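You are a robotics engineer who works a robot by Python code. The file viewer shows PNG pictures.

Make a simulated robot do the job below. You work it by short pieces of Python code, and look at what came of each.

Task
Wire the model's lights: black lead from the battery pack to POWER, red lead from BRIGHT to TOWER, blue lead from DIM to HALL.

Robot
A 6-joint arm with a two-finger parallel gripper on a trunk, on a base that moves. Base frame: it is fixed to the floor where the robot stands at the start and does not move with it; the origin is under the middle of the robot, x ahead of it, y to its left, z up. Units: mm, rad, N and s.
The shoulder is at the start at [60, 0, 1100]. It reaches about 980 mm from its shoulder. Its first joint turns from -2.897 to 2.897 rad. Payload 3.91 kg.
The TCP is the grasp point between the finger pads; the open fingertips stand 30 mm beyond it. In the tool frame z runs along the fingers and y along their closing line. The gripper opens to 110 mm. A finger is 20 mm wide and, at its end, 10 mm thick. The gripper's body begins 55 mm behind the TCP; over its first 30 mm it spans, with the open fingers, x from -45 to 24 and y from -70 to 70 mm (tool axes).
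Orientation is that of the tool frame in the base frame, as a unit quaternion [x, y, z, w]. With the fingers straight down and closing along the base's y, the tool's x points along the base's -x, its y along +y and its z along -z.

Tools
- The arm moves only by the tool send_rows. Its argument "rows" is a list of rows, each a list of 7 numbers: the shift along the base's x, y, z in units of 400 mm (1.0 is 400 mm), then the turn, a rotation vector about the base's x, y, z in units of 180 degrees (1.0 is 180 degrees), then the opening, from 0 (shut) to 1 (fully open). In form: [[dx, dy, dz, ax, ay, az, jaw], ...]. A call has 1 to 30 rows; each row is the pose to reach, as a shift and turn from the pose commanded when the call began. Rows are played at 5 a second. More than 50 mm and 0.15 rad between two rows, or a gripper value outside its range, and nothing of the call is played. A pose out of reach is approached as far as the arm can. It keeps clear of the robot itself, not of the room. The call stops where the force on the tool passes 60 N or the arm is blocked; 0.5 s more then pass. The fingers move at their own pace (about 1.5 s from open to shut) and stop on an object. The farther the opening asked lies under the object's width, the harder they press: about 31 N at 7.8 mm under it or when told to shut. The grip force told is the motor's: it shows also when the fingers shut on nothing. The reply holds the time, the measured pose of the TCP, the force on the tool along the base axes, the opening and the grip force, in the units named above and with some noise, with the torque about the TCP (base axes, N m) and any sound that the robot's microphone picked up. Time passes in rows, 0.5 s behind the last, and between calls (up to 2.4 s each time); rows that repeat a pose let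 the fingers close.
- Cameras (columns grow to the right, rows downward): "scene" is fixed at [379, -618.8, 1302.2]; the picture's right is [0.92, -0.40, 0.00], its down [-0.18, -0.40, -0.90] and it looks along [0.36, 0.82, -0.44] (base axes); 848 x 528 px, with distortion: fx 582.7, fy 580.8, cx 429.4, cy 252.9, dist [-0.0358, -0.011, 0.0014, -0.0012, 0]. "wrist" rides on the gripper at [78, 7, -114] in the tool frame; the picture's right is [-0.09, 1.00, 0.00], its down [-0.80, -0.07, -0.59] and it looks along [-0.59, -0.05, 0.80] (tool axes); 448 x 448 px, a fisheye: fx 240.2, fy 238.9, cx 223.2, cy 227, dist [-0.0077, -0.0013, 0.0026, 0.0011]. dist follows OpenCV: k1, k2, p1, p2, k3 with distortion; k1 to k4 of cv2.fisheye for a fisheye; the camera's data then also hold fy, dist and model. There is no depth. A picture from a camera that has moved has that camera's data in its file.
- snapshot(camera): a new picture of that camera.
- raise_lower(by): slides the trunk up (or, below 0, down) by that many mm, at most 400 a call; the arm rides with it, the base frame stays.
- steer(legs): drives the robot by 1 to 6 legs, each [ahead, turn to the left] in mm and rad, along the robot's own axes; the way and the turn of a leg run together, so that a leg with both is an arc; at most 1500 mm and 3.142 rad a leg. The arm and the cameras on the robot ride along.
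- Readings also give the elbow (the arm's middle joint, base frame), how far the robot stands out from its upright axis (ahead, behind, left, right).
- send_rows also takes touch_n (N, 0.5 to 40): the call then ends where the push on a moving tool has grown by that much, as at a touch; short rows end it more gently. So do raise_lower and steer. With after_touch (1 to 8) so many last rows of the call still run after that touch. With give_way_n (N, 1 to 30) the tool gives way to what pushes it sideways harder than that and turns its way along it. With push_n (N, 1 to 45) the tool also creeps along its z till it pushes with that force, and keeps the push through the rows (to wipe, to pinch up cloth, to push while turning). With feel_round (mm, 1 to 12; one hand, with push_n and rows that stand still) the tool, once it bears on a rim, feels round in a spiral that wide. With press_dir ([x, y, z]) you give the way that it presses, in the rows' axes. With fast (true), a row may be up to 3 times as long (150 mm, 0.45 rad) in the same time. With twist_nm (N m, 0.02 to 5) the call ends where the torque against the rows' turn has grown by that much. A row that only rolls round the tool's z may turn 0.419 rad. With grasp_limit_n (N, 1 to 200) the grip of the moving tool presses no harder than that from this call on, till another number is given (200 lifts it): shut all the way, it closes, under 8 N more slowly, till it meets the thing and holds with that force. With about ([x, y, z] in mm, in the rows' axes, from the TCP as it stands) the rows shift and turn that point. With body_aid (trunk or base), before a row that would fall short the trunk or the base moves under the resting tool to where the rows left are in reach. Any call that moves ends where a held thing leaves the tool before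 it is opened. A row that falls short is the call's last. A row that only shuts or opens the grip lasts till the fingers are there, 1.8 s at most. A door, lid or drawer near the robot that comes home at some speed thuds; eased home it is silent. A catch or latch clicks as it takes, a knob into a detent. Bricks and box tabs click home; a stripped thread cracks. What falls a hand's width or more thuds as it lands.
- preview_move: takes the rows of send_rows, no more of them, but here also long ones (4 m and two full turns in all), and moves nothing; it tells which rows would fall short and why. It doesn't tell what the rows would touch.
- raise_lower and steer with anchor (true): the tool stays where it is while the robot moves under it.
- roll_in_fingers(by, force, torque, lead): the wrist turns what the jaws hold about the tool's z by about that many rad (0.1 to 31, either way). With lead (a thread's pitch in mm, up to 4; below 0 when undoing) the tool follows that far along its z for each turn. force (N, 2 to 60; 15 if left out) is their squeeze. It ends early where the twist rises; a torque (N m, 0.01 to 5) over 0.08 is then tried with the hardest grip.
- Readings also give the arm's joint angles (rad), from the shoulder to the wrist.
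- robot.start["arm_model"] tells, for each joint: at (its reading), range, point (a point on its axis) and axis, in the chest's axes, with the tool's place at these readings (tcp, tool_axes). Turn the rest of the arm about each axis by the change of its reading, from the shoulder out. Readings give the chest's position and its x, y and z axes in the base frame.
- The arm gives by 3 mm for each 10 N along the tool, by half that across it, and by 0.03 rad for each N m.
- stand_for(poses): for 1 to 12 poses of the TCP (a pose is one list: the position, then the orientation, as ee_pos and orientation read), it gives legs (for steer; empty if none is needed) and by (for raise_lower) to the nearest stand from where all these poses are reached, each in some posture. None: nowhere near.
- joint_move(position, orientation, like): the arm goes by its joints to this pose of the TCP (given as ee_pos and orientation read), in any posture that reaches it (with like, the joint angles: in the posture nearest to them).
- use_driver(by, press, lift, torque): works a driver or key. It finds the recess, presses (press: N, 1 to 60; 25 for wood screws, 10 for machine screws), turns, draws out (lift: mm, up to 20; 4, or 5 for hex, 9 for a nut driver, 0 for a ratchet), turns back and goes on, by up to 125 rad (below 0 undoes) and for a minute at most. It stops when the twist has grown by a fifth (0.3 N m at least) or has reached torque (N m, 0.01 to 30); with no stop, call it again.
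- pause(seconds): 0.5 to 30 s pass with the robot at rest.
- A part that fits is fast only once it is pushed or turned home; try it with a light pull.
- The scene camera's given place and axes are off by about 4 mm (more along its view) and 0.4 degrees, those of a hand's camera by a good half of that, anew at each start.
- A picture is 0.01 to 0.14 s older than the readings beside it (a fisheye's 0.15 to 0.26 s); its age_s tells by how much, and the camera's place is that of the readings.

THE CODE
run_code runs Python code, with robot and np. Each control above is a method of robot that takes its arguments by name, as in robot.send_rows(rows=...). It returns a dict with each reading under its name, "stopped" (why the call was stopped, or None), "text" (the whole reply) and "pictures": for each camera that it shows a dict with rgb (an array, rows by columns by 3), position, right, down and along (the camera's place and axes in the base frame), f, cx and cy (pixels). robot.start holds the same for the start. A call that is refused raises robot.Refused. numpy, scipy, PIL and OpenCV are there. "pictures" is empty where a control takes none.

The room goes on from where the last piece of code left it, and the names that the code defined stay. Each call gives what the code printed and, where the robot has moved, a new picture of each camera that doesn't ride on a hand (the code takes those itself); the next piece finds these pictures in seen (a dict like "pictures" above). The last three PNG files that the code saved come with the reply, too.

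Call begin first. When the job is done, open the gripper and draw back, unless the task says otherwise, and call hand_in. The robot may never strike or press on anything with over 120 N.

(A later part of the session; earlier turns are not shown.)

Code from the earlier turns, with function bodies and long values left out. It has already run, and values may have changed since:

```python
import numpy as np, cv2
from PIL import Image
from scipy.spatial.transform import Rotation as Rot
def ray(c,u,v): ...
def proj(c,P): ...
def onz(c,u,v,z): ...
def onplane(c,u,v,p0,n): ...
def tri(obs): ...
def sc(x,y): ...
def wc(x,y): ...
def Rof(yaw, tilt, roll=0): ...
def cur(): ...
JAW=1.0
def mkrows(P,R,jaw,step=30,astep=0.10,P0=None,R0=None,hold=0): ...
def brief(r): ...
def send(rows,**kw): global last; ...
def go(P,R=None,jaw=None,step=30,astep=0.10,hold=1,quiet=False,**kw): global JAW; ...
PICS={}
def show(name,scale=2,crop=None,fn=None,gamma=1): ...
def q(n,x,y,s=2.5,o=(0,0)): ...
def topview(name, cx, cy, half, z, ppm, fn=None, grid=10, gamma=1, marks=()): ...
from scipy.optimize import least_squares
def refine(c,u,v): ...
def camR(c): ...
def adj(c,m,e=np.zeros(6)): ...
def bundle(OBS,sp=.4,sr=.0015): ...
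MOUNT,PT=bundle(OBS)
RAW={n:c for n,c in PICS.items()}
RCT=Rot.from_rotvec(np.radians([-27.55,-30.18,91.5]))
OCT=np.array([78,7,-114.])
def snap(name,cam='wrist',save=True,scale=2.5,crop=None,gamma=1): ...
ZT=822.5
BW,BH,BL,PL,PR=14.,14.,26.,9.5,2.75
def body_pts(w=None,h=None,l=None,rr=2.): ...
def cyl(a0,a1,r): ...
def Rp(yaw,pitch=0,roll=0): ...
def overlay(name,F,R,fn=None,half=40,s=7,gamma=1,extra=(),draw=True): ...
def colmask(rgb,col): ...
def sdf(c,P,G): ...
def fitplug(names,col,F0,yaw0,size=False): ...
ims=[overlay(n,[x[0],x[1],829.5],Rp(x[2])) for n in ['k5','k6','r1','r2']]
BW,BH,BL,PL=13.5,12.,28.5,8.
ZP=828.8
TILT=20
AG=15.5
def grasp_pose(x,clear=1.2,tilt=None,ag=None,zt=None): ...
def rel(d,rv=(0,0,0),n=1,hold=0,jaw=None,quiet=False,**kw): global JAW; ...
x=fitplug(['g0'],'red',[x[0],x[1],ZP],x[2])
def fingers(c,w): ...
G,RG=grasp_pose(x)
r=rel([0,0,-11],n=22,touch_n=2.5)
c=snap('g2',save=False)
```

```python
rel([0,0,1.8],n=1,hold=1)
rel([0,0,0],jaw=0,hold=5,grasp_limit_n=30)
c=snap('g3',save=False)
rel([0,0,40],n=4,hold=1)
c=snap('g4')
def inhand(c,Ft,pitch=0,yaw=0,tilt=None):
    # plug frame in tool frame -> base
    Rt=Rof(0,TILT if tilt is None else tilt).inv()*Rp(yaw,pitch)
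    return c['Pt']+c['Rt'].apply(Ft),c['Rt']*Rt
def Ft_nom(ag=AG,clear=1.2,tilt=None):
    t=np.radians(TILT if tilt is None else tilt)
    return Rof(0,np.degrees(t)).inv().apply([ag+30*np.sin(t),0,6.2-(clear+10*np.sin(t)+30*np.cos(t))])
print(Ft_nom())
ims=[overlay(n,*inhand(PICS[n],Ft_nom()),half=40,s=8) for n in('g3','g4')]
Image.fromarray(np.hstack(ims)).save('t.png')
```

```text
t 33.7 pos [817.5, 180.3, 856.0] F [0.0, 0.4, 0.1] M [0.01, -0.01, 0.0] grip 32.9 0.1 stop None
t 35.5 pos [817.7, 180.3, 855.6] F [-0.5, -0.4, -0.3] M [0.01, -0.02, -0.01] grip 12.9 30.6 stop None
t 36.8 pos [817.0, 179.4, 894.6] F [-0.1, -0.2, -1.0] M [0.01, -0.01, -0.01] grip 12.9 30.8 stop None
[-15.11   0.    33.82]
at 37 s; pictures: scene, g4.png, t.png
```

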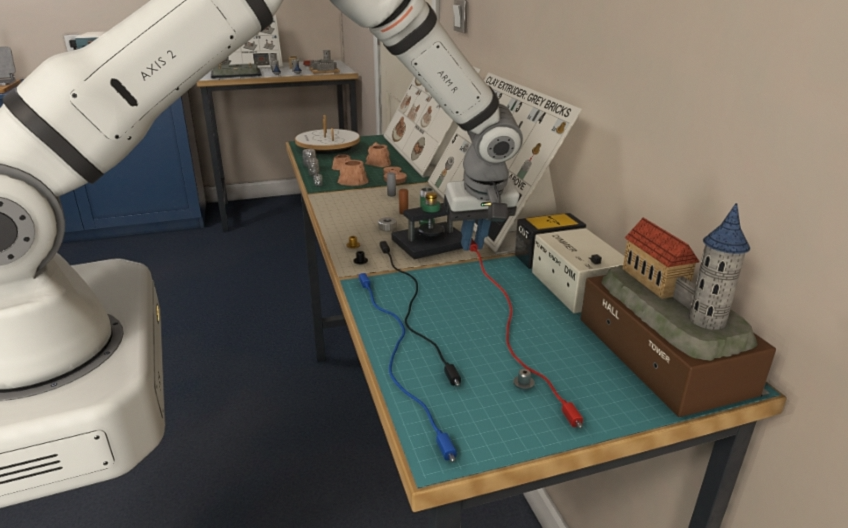

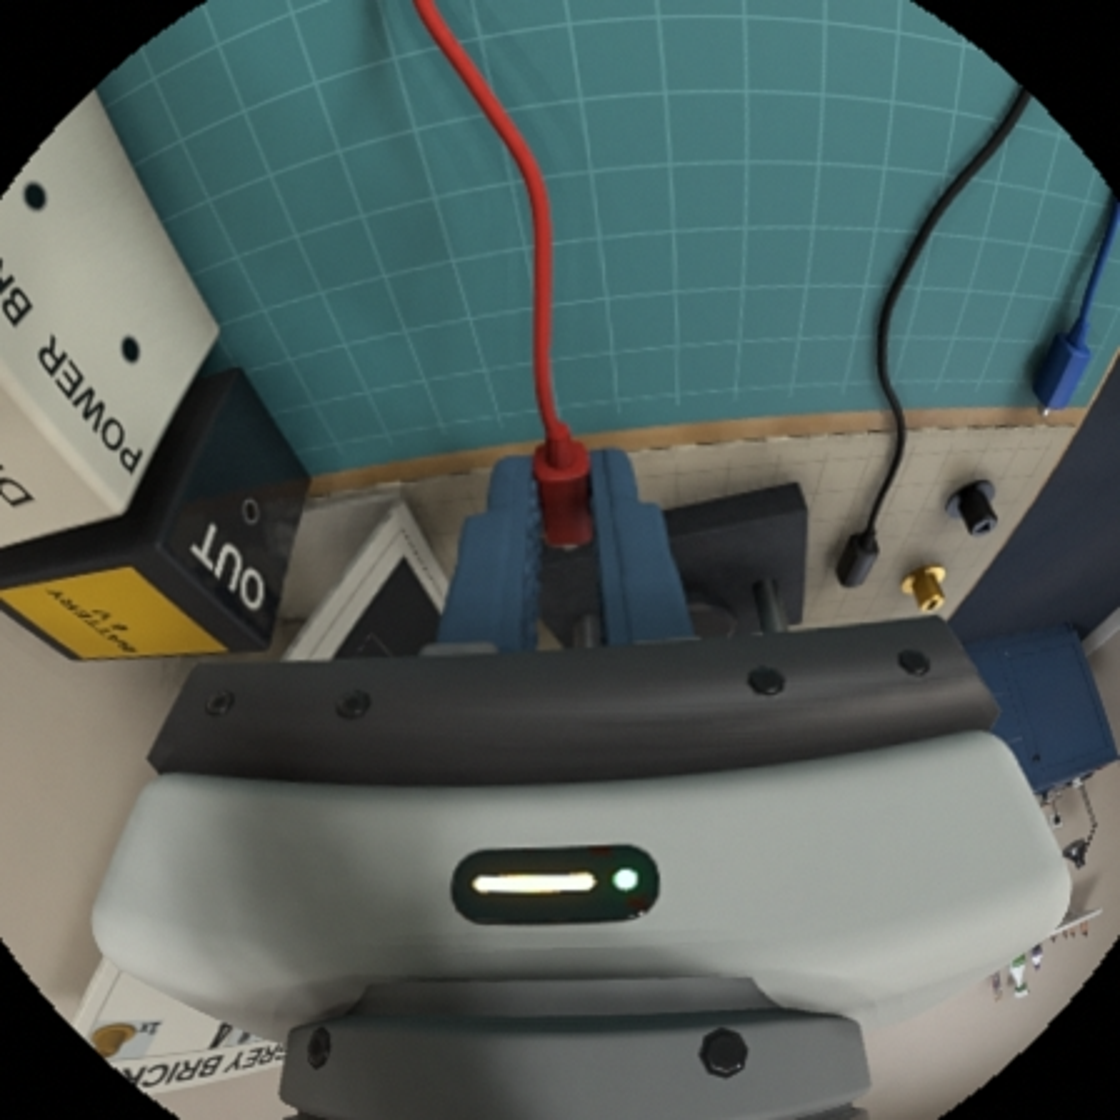

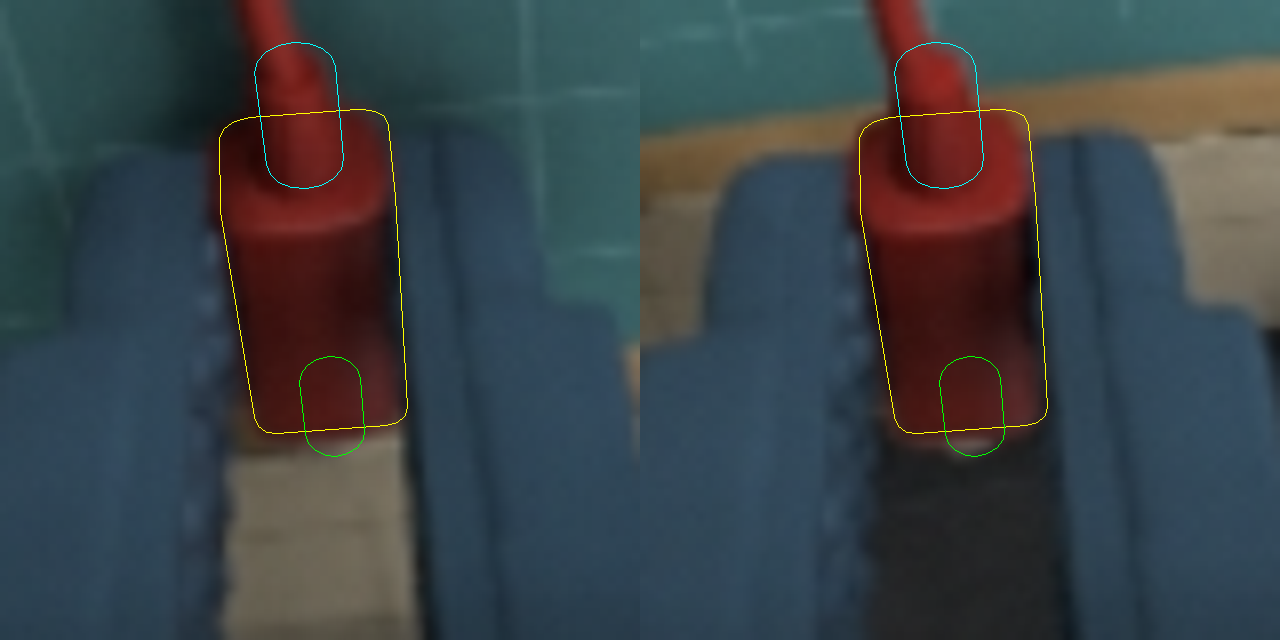

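```python
go([830,120,935],Rof(50,20),step=15);snap('a',cam='scene',scale=3,crop=(330,180,700,480))
go([835,60,935],Rof(20,20),step=15);snap('b',cam='scene',scale=3,crop=(330,180,700,480))
snap('c')
```

```text
t 38.4 pos [829.2, 119.6, 935.9] F [-0.7, -0.3, 0.1] M [-0.01, -0.01, -0.01] grip 12.9 31.3 stop None
t 40.0 pos [835.7, 60.3, 935.4] F [-0.2, -0.3, -0.6] M [0.02, -0.04, 0.01] grip 12.9 31.0 stop None
at 40 s; pictures: scene, a.png, b.png, c.png
```

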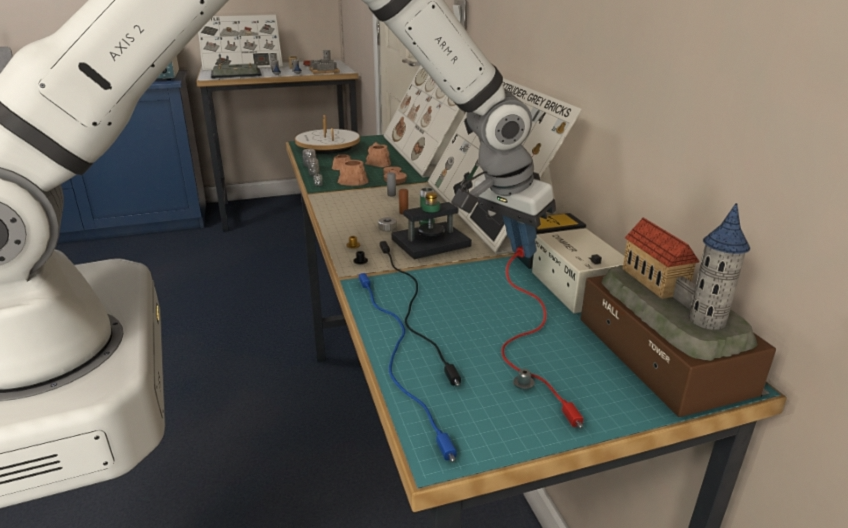

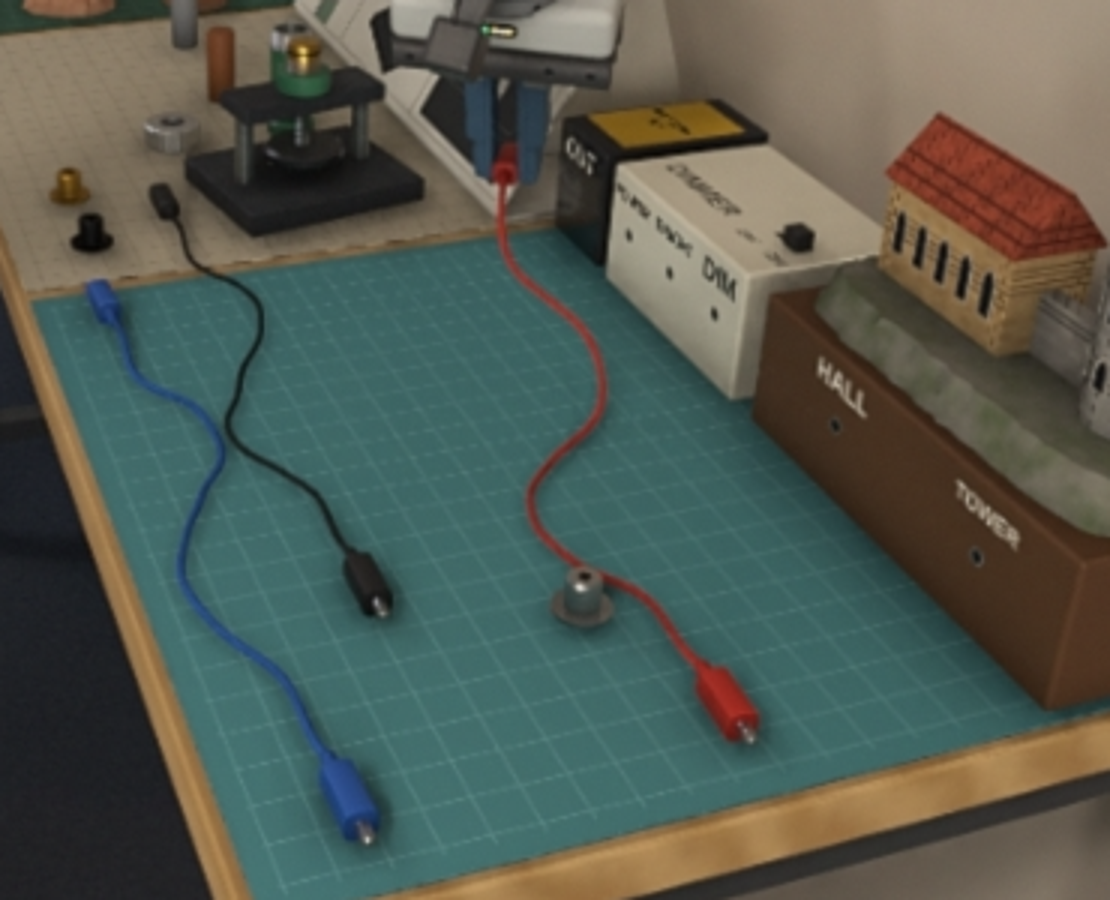

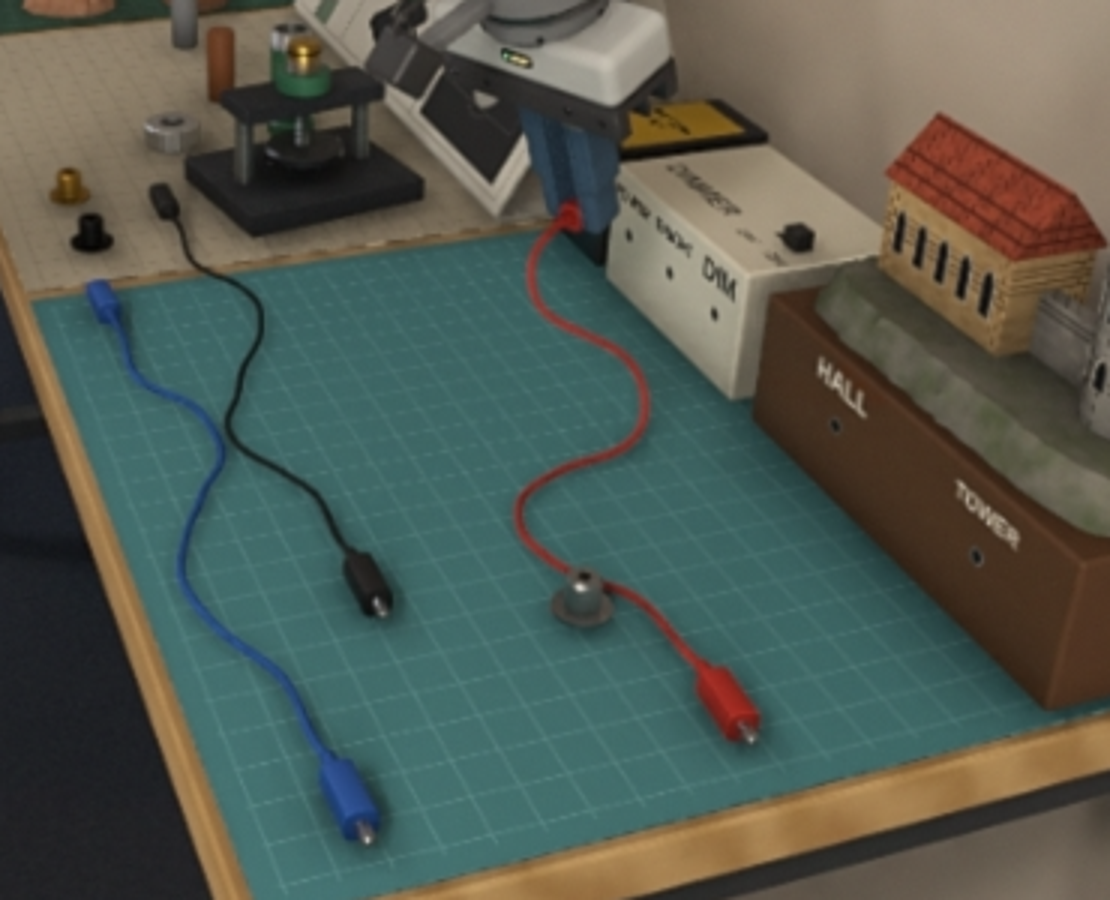

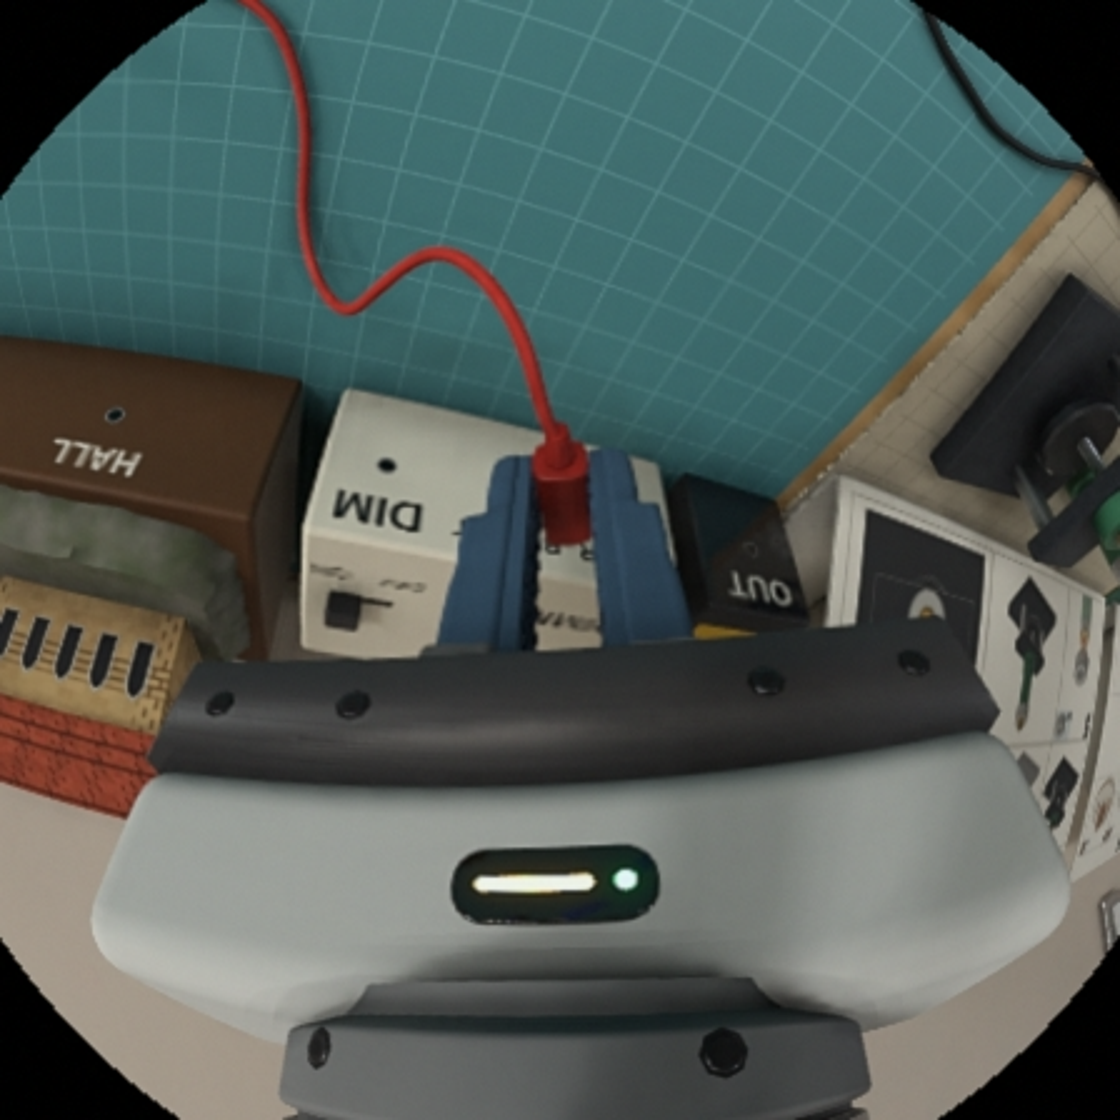

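```python
go([835,32,890],Rof(25,20),step=12);snap('a',cam='scene',scale=3,crop=(330,180,700,480))
go([835,32,863],Rof(25,20),step=8)
r=rel([0,0,-12],n=16,touch_n=2.5)
snap('c')
```

```text
t 41.4 pos [836.5, 32.2, 889.4] F [-0.4, -0.7, 0.3] M [-0.01, -0.02, 0.01] grip 12.9 31.1 stop None
t 42.6 pos [835.0, 32.9, 861.2] F [1.1, 0.1, 0.2] M [-0.01, -0.04, 0.01] grip 12.9 31.2 stop None
t 45.4 pos [835.7, 32.9, 856.1] F [-0.6, 0.0, 0.6] M [0.0, -0.03, 0.02] grip 12.9 31.1 stop stopped in row 12: the force on the tool changed by as much as was asked; the commanded pose now lies on the row's line, as far along as the tool got
at 45 s; pictures: scene, a.png, c.png
```

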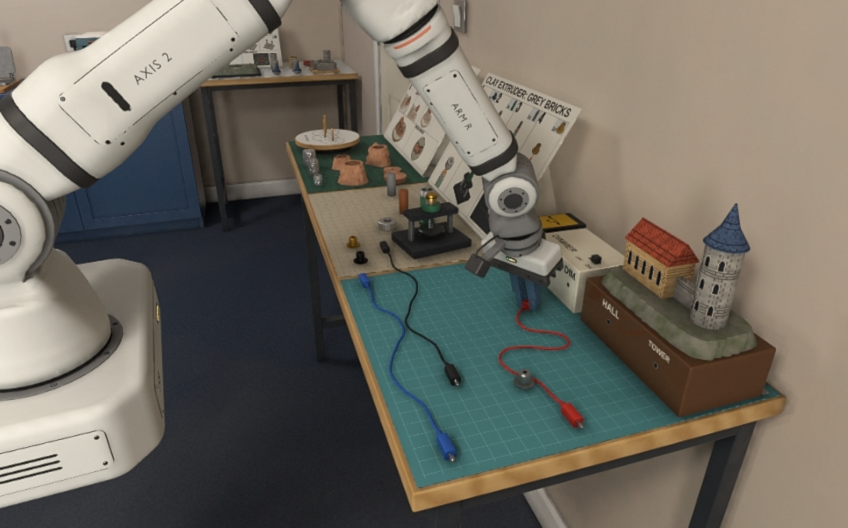

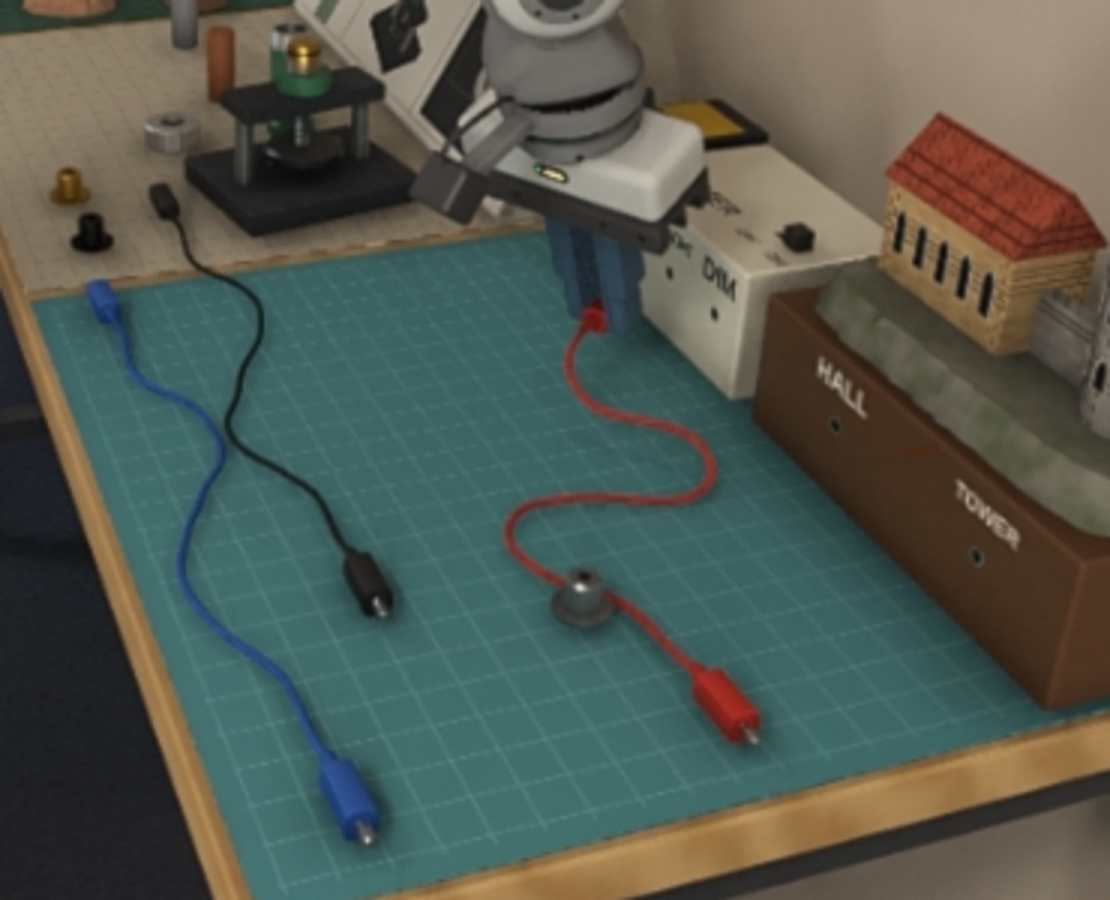

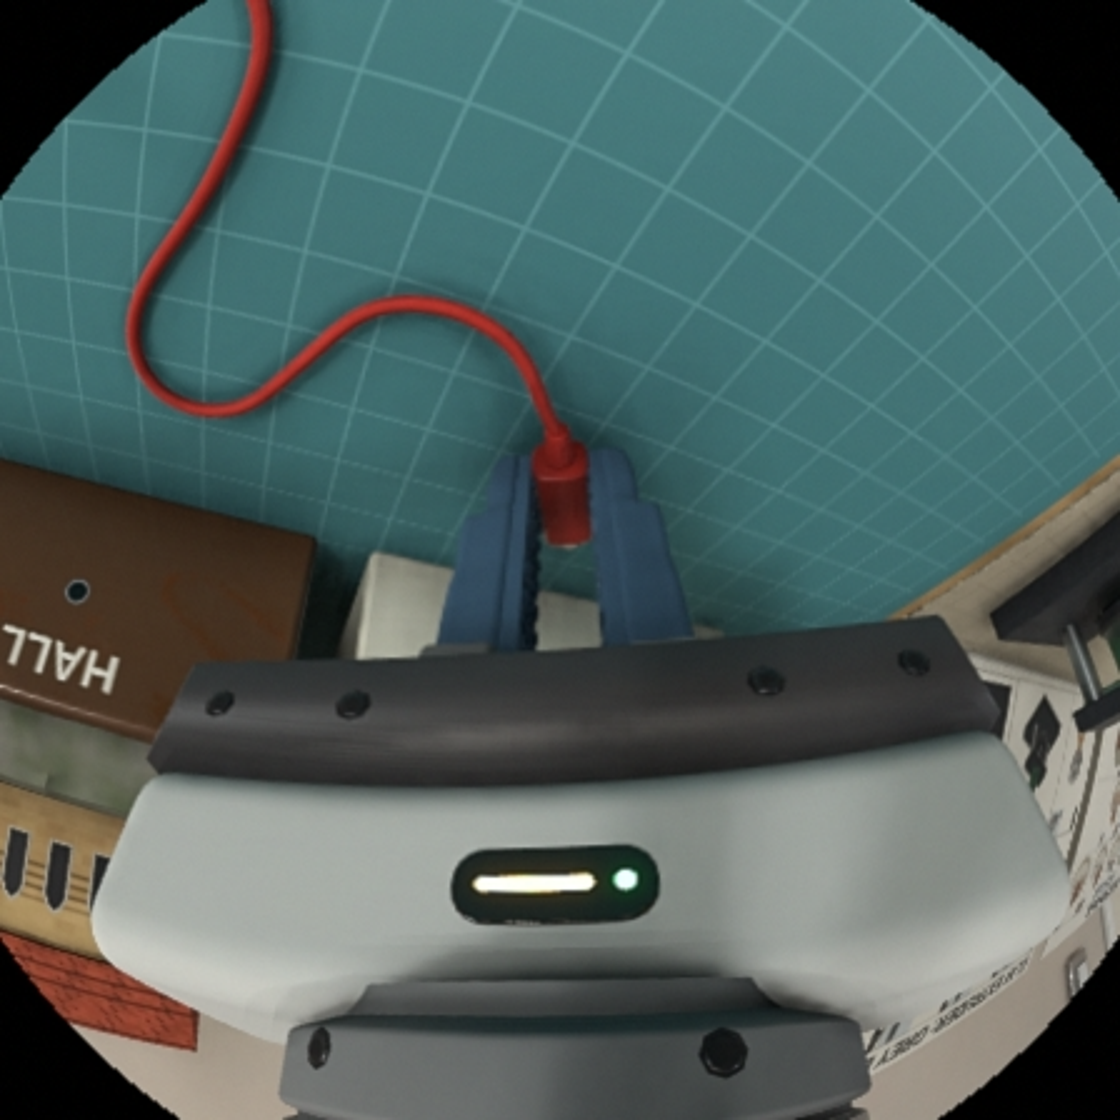

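```python
rel([0,0,0],jaw=.35,hold=4)
rel([0,0,40],n=4);snap('c')
go([780,100,1000],Rof(60,15))
go([700,270,1000],Rof(85,10));snap('b1')
go([690,300,985],Rof(85,0));snap('b2')
```

```text
t 47.0 pos [835.9, 32.9, 855.8] F [-0.1, -0.1, -0.5] M [0.0, 0.0, -0.01] grip 38.9 0.0 stop None
t 48.3 pos [833.8, 32.6, 894.8] F [-0.9, 0.2, -0.8] M [0.01, -0.02, -0.01] grip 38.9 0.0 stop None
t 50.3 pos [780.8, 97.1, 1001.4] F [-0.8, -1.0, 0.0] M [0.03, 0.01, -0.04] grip 38.9 0.1 stop None
t 52.1 pos [699.1, 274.1, 998.4] F [0.4, -0.4, 0.2] M [0.03, 0.03, 0.0] grip 38.9 0.1 stop None
t 53.1 pos [692.3, 299.6, 985.5] F [0.1, 0.0, 1.1] M [-0.01, -0.01, 0.01] grip 38.9 0.0 stop None
at 53 s; pictures: scene, c.png, b1.png, b2.png
```

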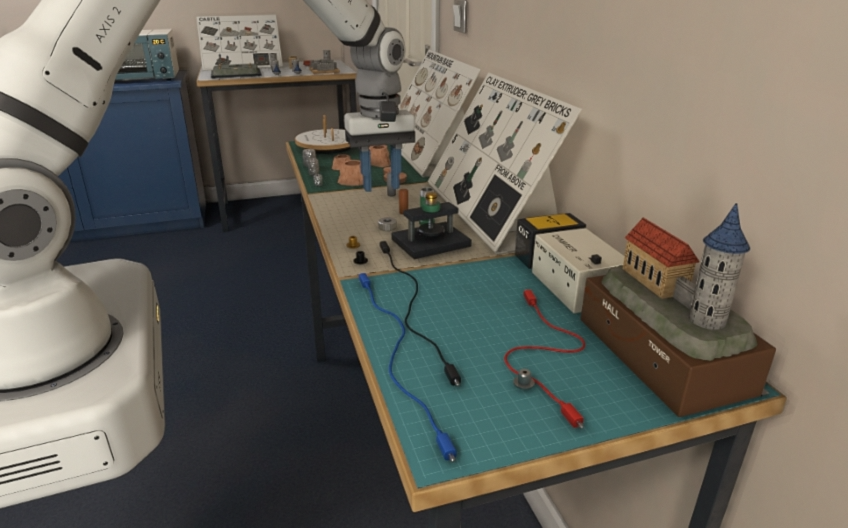

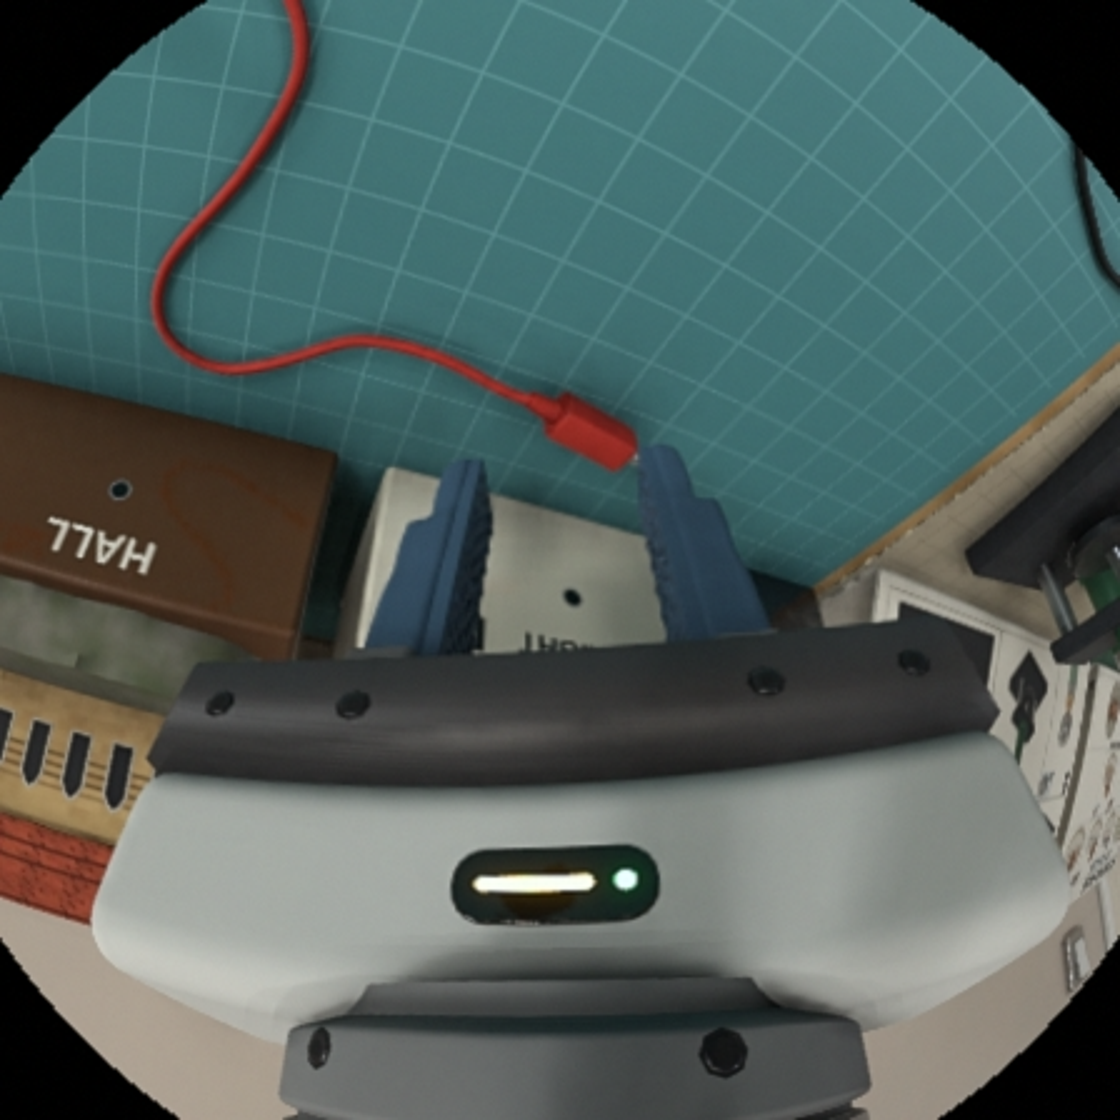

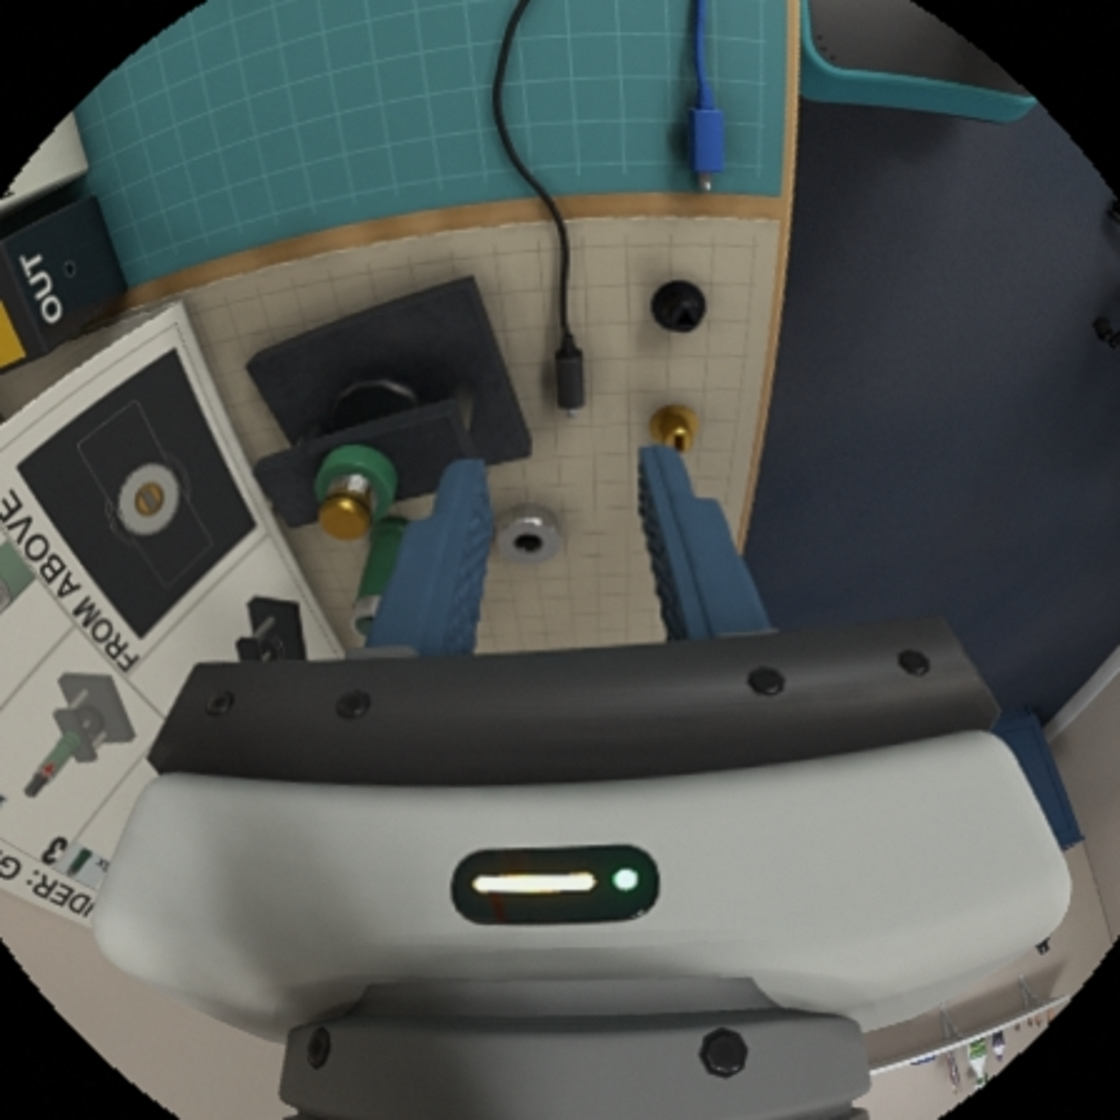

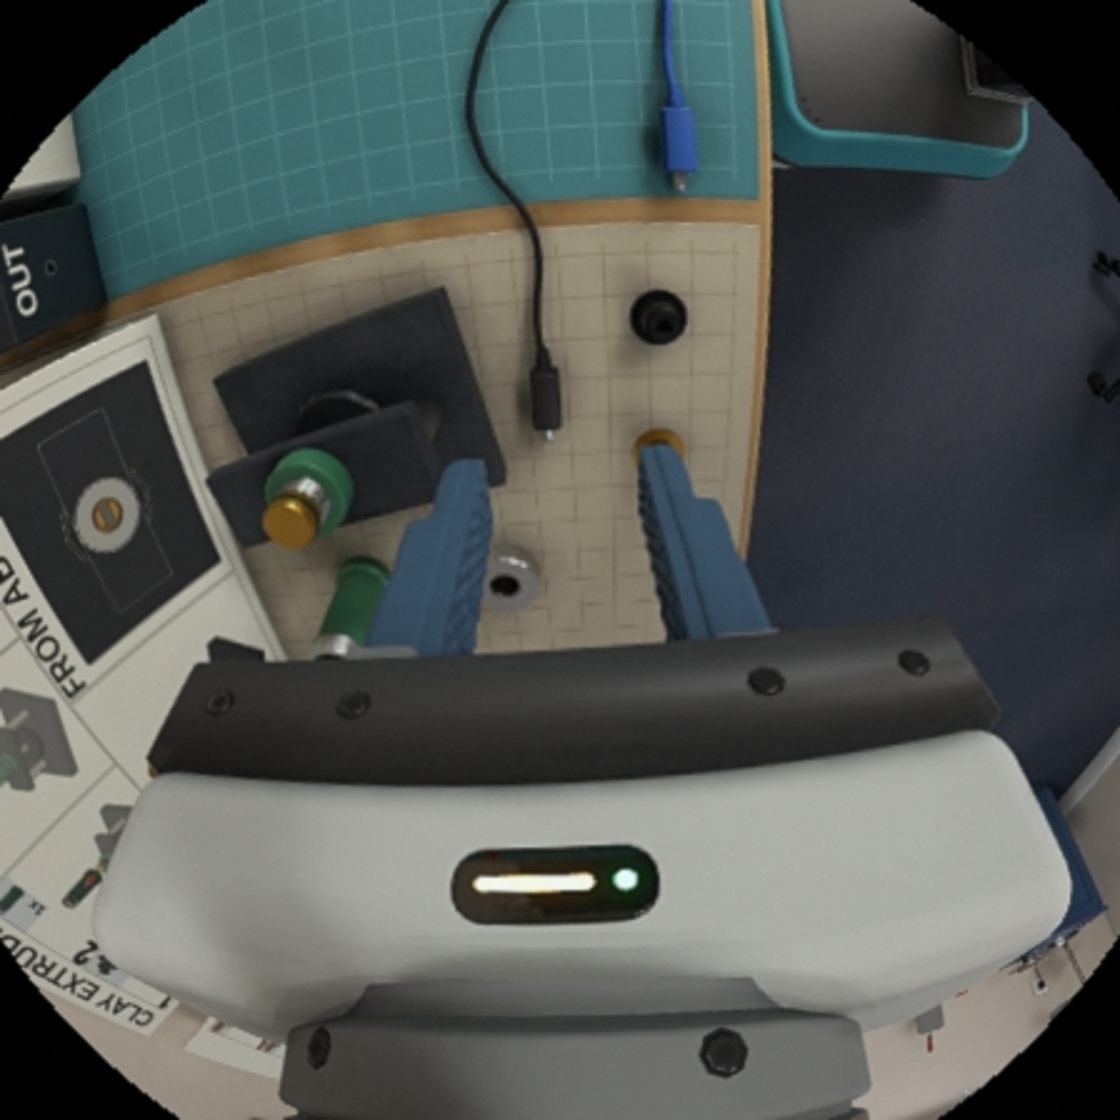

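```python
E=dict(plate_a=[q('b1',457,398),q('b2',410,400),q('k6',951,83),q('s1',843,305)],
plate_b=[q('k6',1040,90),q('s1',917,300)],
gold=[q('b1',343,517),q('b2',289,524),q('k6',1060,233),q('s1',916,425)],
green=[q('b1',355,487),q('b2',307,493),q('k6',1022,221),q('s1',897,409)],
base_a=[q('b1',473,278),q('b2',444,287),q('k6',805,58),q('s1',741,267)],
base_b=[q('b1',531,455),q('b2',506,483),q('s1',910,250)],
tip=[q('b1',572,415),q('b2',550,440),q('s1',880,206)],
rear=[q('b1',568,336),q('b2',543,349),q('s1',803,198)],
ring=[q('b1',528,542),q('b2',505,585),q('s1',995,279)],
goldn=[q('b1',679,439),q('s1',910,119),q('r1',896,512)])
for k,o in E.items(): print(k,*tri(o))
topview('b2',715,315,70,829,8,'t.png')
```

```text
plate_a [745.48 290.19 887.81] [3.4, 2.3, 0.7, 1.0]
plate_b [742.48 323.93 898.08] [0.7, 0.7]
gold [792.79 311.64 924.96] [1.5, 2.0, 0.2, 1.6]
green [793.69 312.38 903.63] [2.0, 1.3, 0.5, 0.8]
base_a [735.73 259.28 828.54] [1.8, 1.4, 0.3, 1.3]
base_b [726.91 353.37 845.08] [1.0, 2.0, 1.8]
tip [703.54 341.71 831.78] [1.1, 1.5, 0.8]
rear [698.35 295.04 835.17] [1.6, 1.2, 1.3]
ring [741.39 413.26 846.2 ] [1.3, 1.8, 1.2]
goldn [651.43 360.62 839.36] [1.9, 1.3, 0.9]
at 53 s; pictures: t.png
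```

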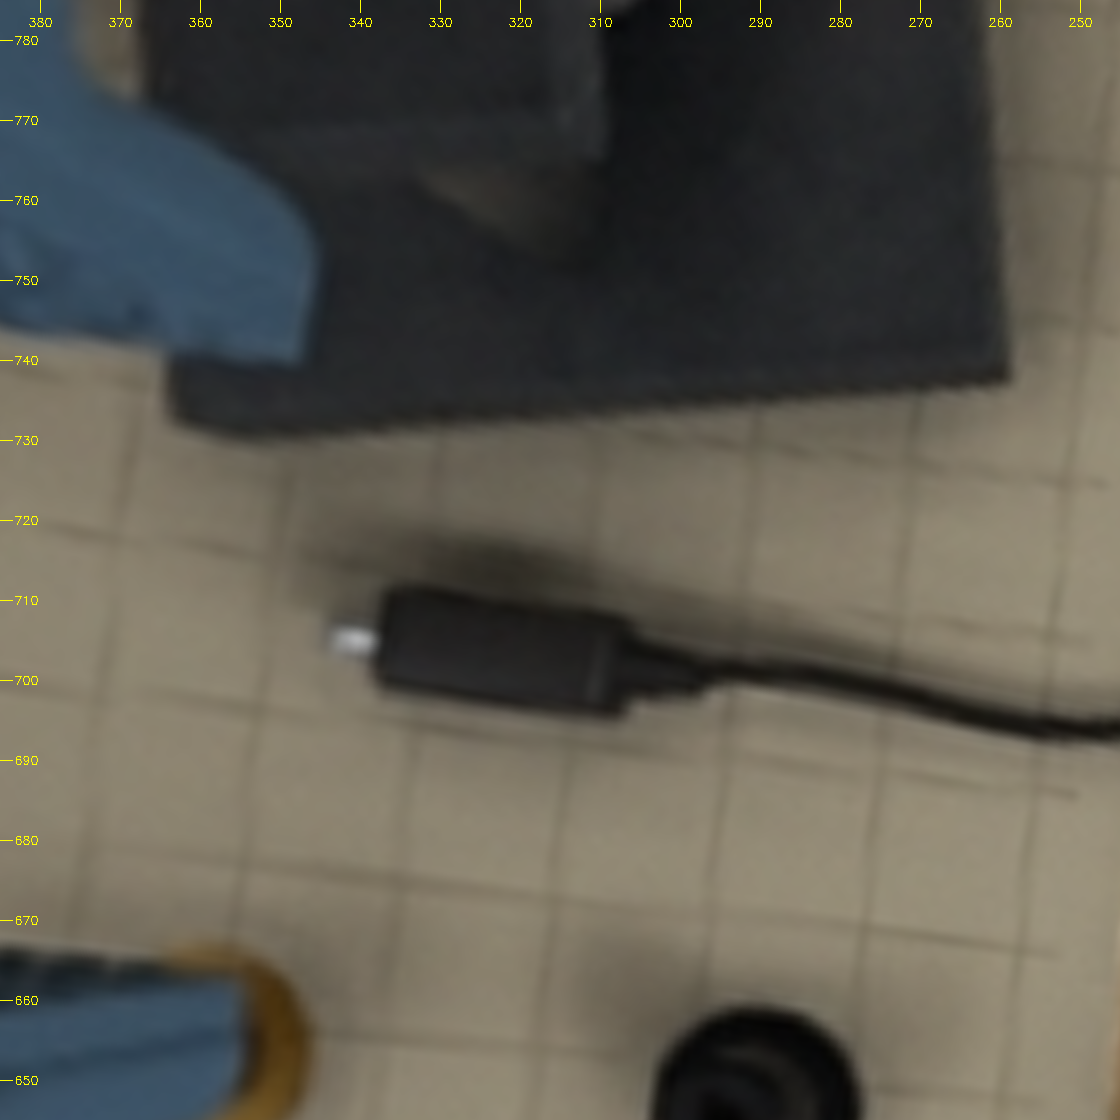

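```python
def colmask(rgb,col):
    a=rgb.astype(float)+4;S=a.sum(2)
    if col=='red': m=(a[...,0]-a[...,1])/S;return np.clip((m+.02)/.3,0,1)
    if col=='blue': m=(a[...,2]-a[...,1])/S;return np.clip((m-.03)/.2,0,1)
    if col=='black': m=(a[...,1]-a[...,0])/S;return np.clip((.13-m)/.12,0,1)*np.clip((330-S)/120,0,1)
    if col=='dark': return np.clip((100-a[...,1])/45,0,1)
x=fitplug(['b2'],'dark',[705,337,ZP],83);print(x)
G,RG=grasp_pose(x);print(G)
go(G+[-2,0,70],RG,jaw=.22,hold=2)
go(G+[-2,0,35],RG,step=6,touch_n=4)
c=snap('b3');x=fitplug(['b3'],'dark',[x[0],x[1],ZP],x[2]);print(x,c['Pt'])
overlay('b3',[x[0],x[1],ZP],Rp(x[2]),'t.png',half=60,gamma=.7)
snap('a',cam='scene',scale=6,crop=(320,150,490,290),gamma=.8)
```

```text
[706.57 335.58  82.48]
[703.2  310.04 855.31]
t 54.4 pos [700.2, 308.5, 925.5] F [-0.3, -0.3, 0.4] M [-0.03, 0.0, 0.01] grip 23.7 0.1 stop None
t 56.3 pos [700.5, 309.6, 890.2] F [0.1, -0.2, -0.7] M [0.03, 0.0, 0.0] grip 23.7 0.0 stop None
[704.18 332.49  89.04] [699.08 309.5  890.7 ]
at 56 s; pictures: scene, b3.png, t.png, a.png
```

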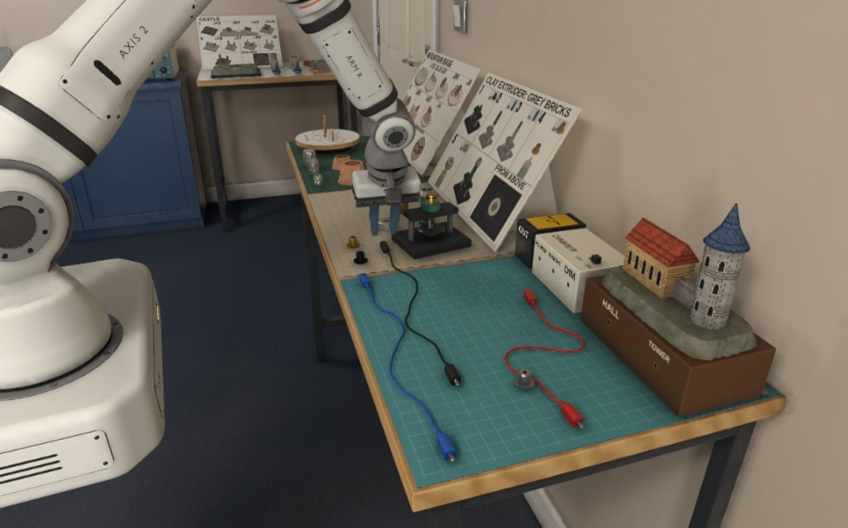

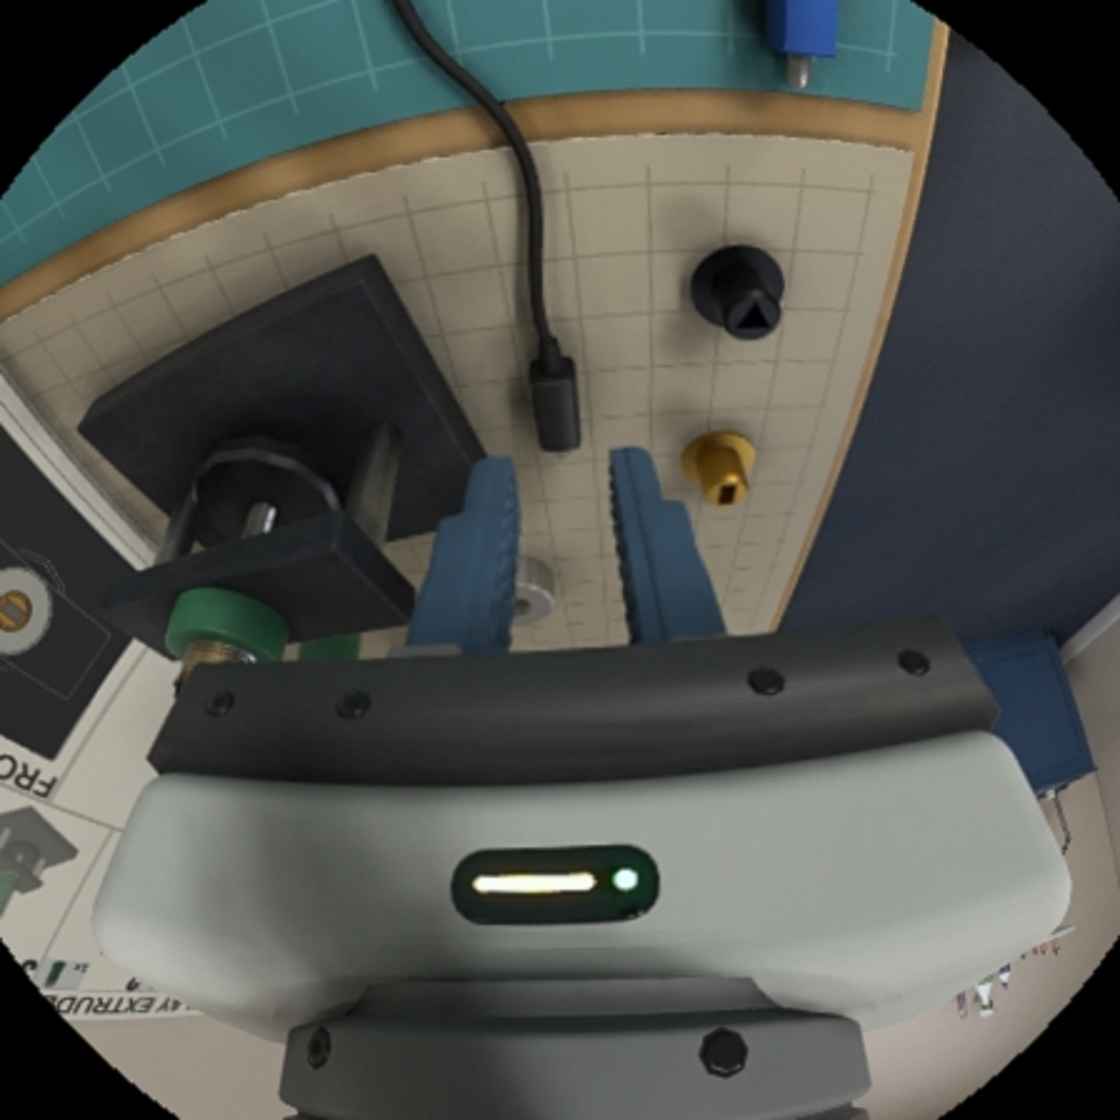

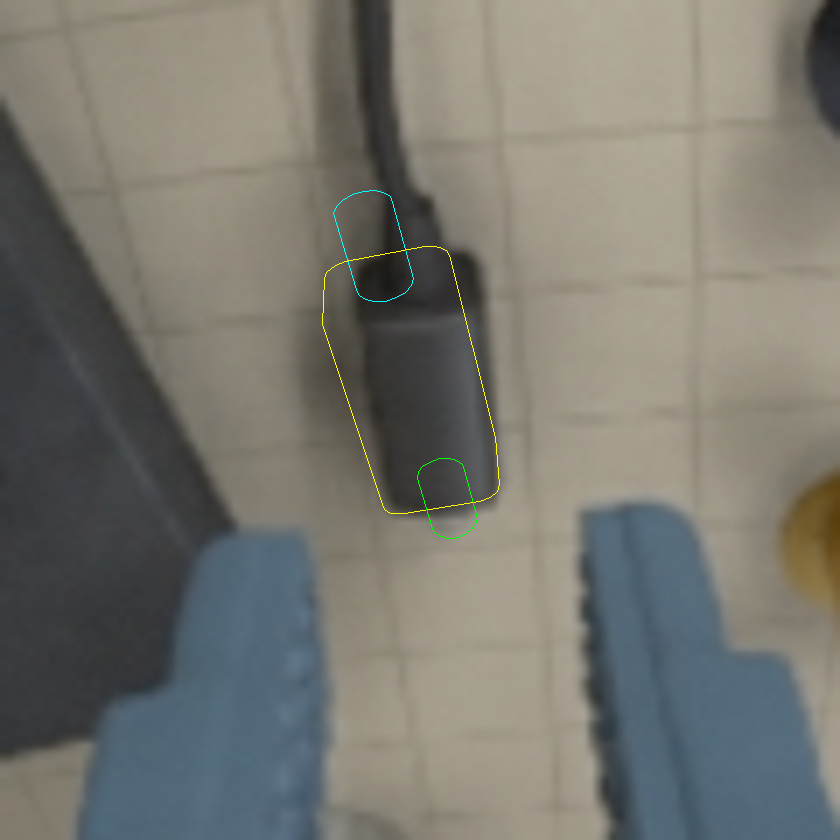

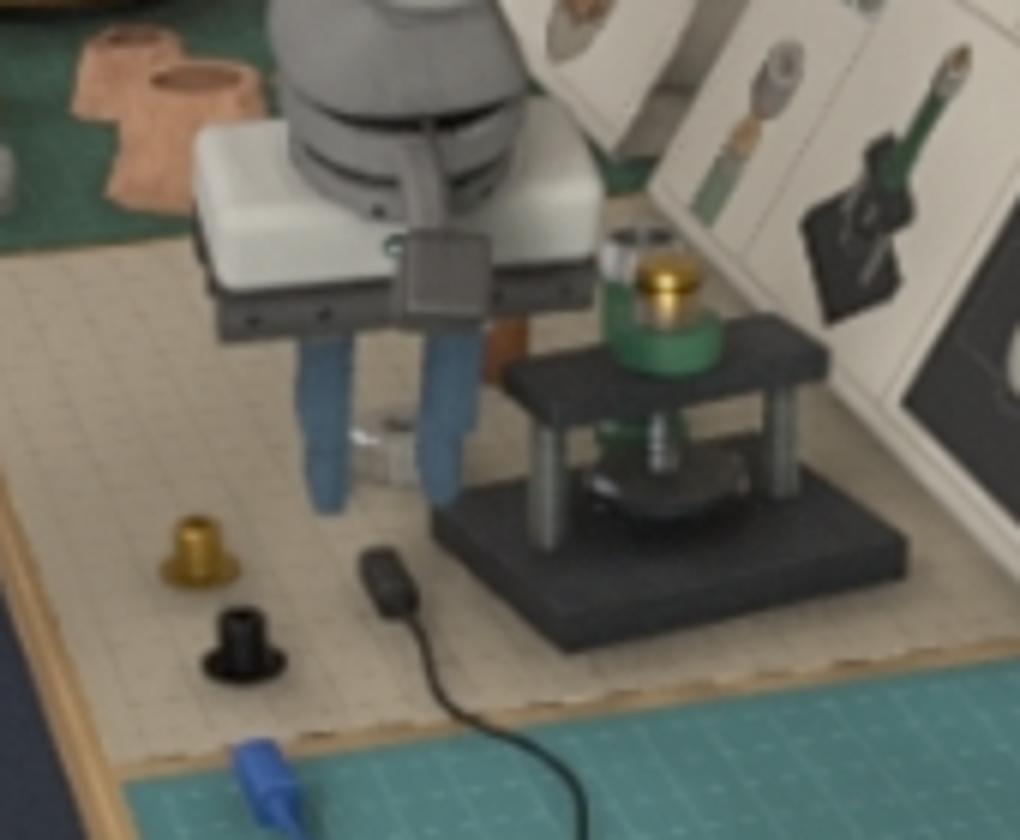

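```python
def ovpix(name,F,R,half,s):
    c=PICS[name];u0=np.round(proj(c,np.array(F,float)+R.apply([-8,0,0]))).astype(int)-half
    return lambda X,Y:(c,u0[0]+(X+.5)/s-.5,u0[1]+(Y+.5)/s-.5)
f=ovpix('b3',[x[0],x[1],ZP],Rp(x[2]),60,7)
pts=[onz(*f(*p),ZP+5.5) for p in [(362,320),(488,313),(388,517),(498,510)]]
for p_ in pts: print(p_)
rear=(pts[0]+pts[1])/2;front=(pts[2]+pts[3])/2
print(rear,front,np.linalg.norm(front-rear),np.degrees(np.arctan2(*(front-rear)[1::-1])),np.linalg.norm(pts[0]-pts[1]),np.linalg.norm(pts[2]-pts[3]))
x=np.array([front[0],front[1],82.0])
overlay('b3',[x[0],x[1],ZP],Rp(x[2]),'t.png',half=60,gamma=.7)
print(grasp_pose(x)[0],PICS['b3']['Pt'])
```

```text
[706.1  303.98 834.3 ]
[693.57 306.14 834.3 ]
[710.39 332.52 834.3 ]
[698.08 334.45 834.3 ]
[699.83 305.06 834.3 ] [704.23 333.49 834.3 ] 28.76458502636342 81.2018835856008 12.712729841684212 12.459431507882952
[700.65 307.98 855.31] [699.08 309.5  890.7 ]
at 56 s; pictures: t.png
```

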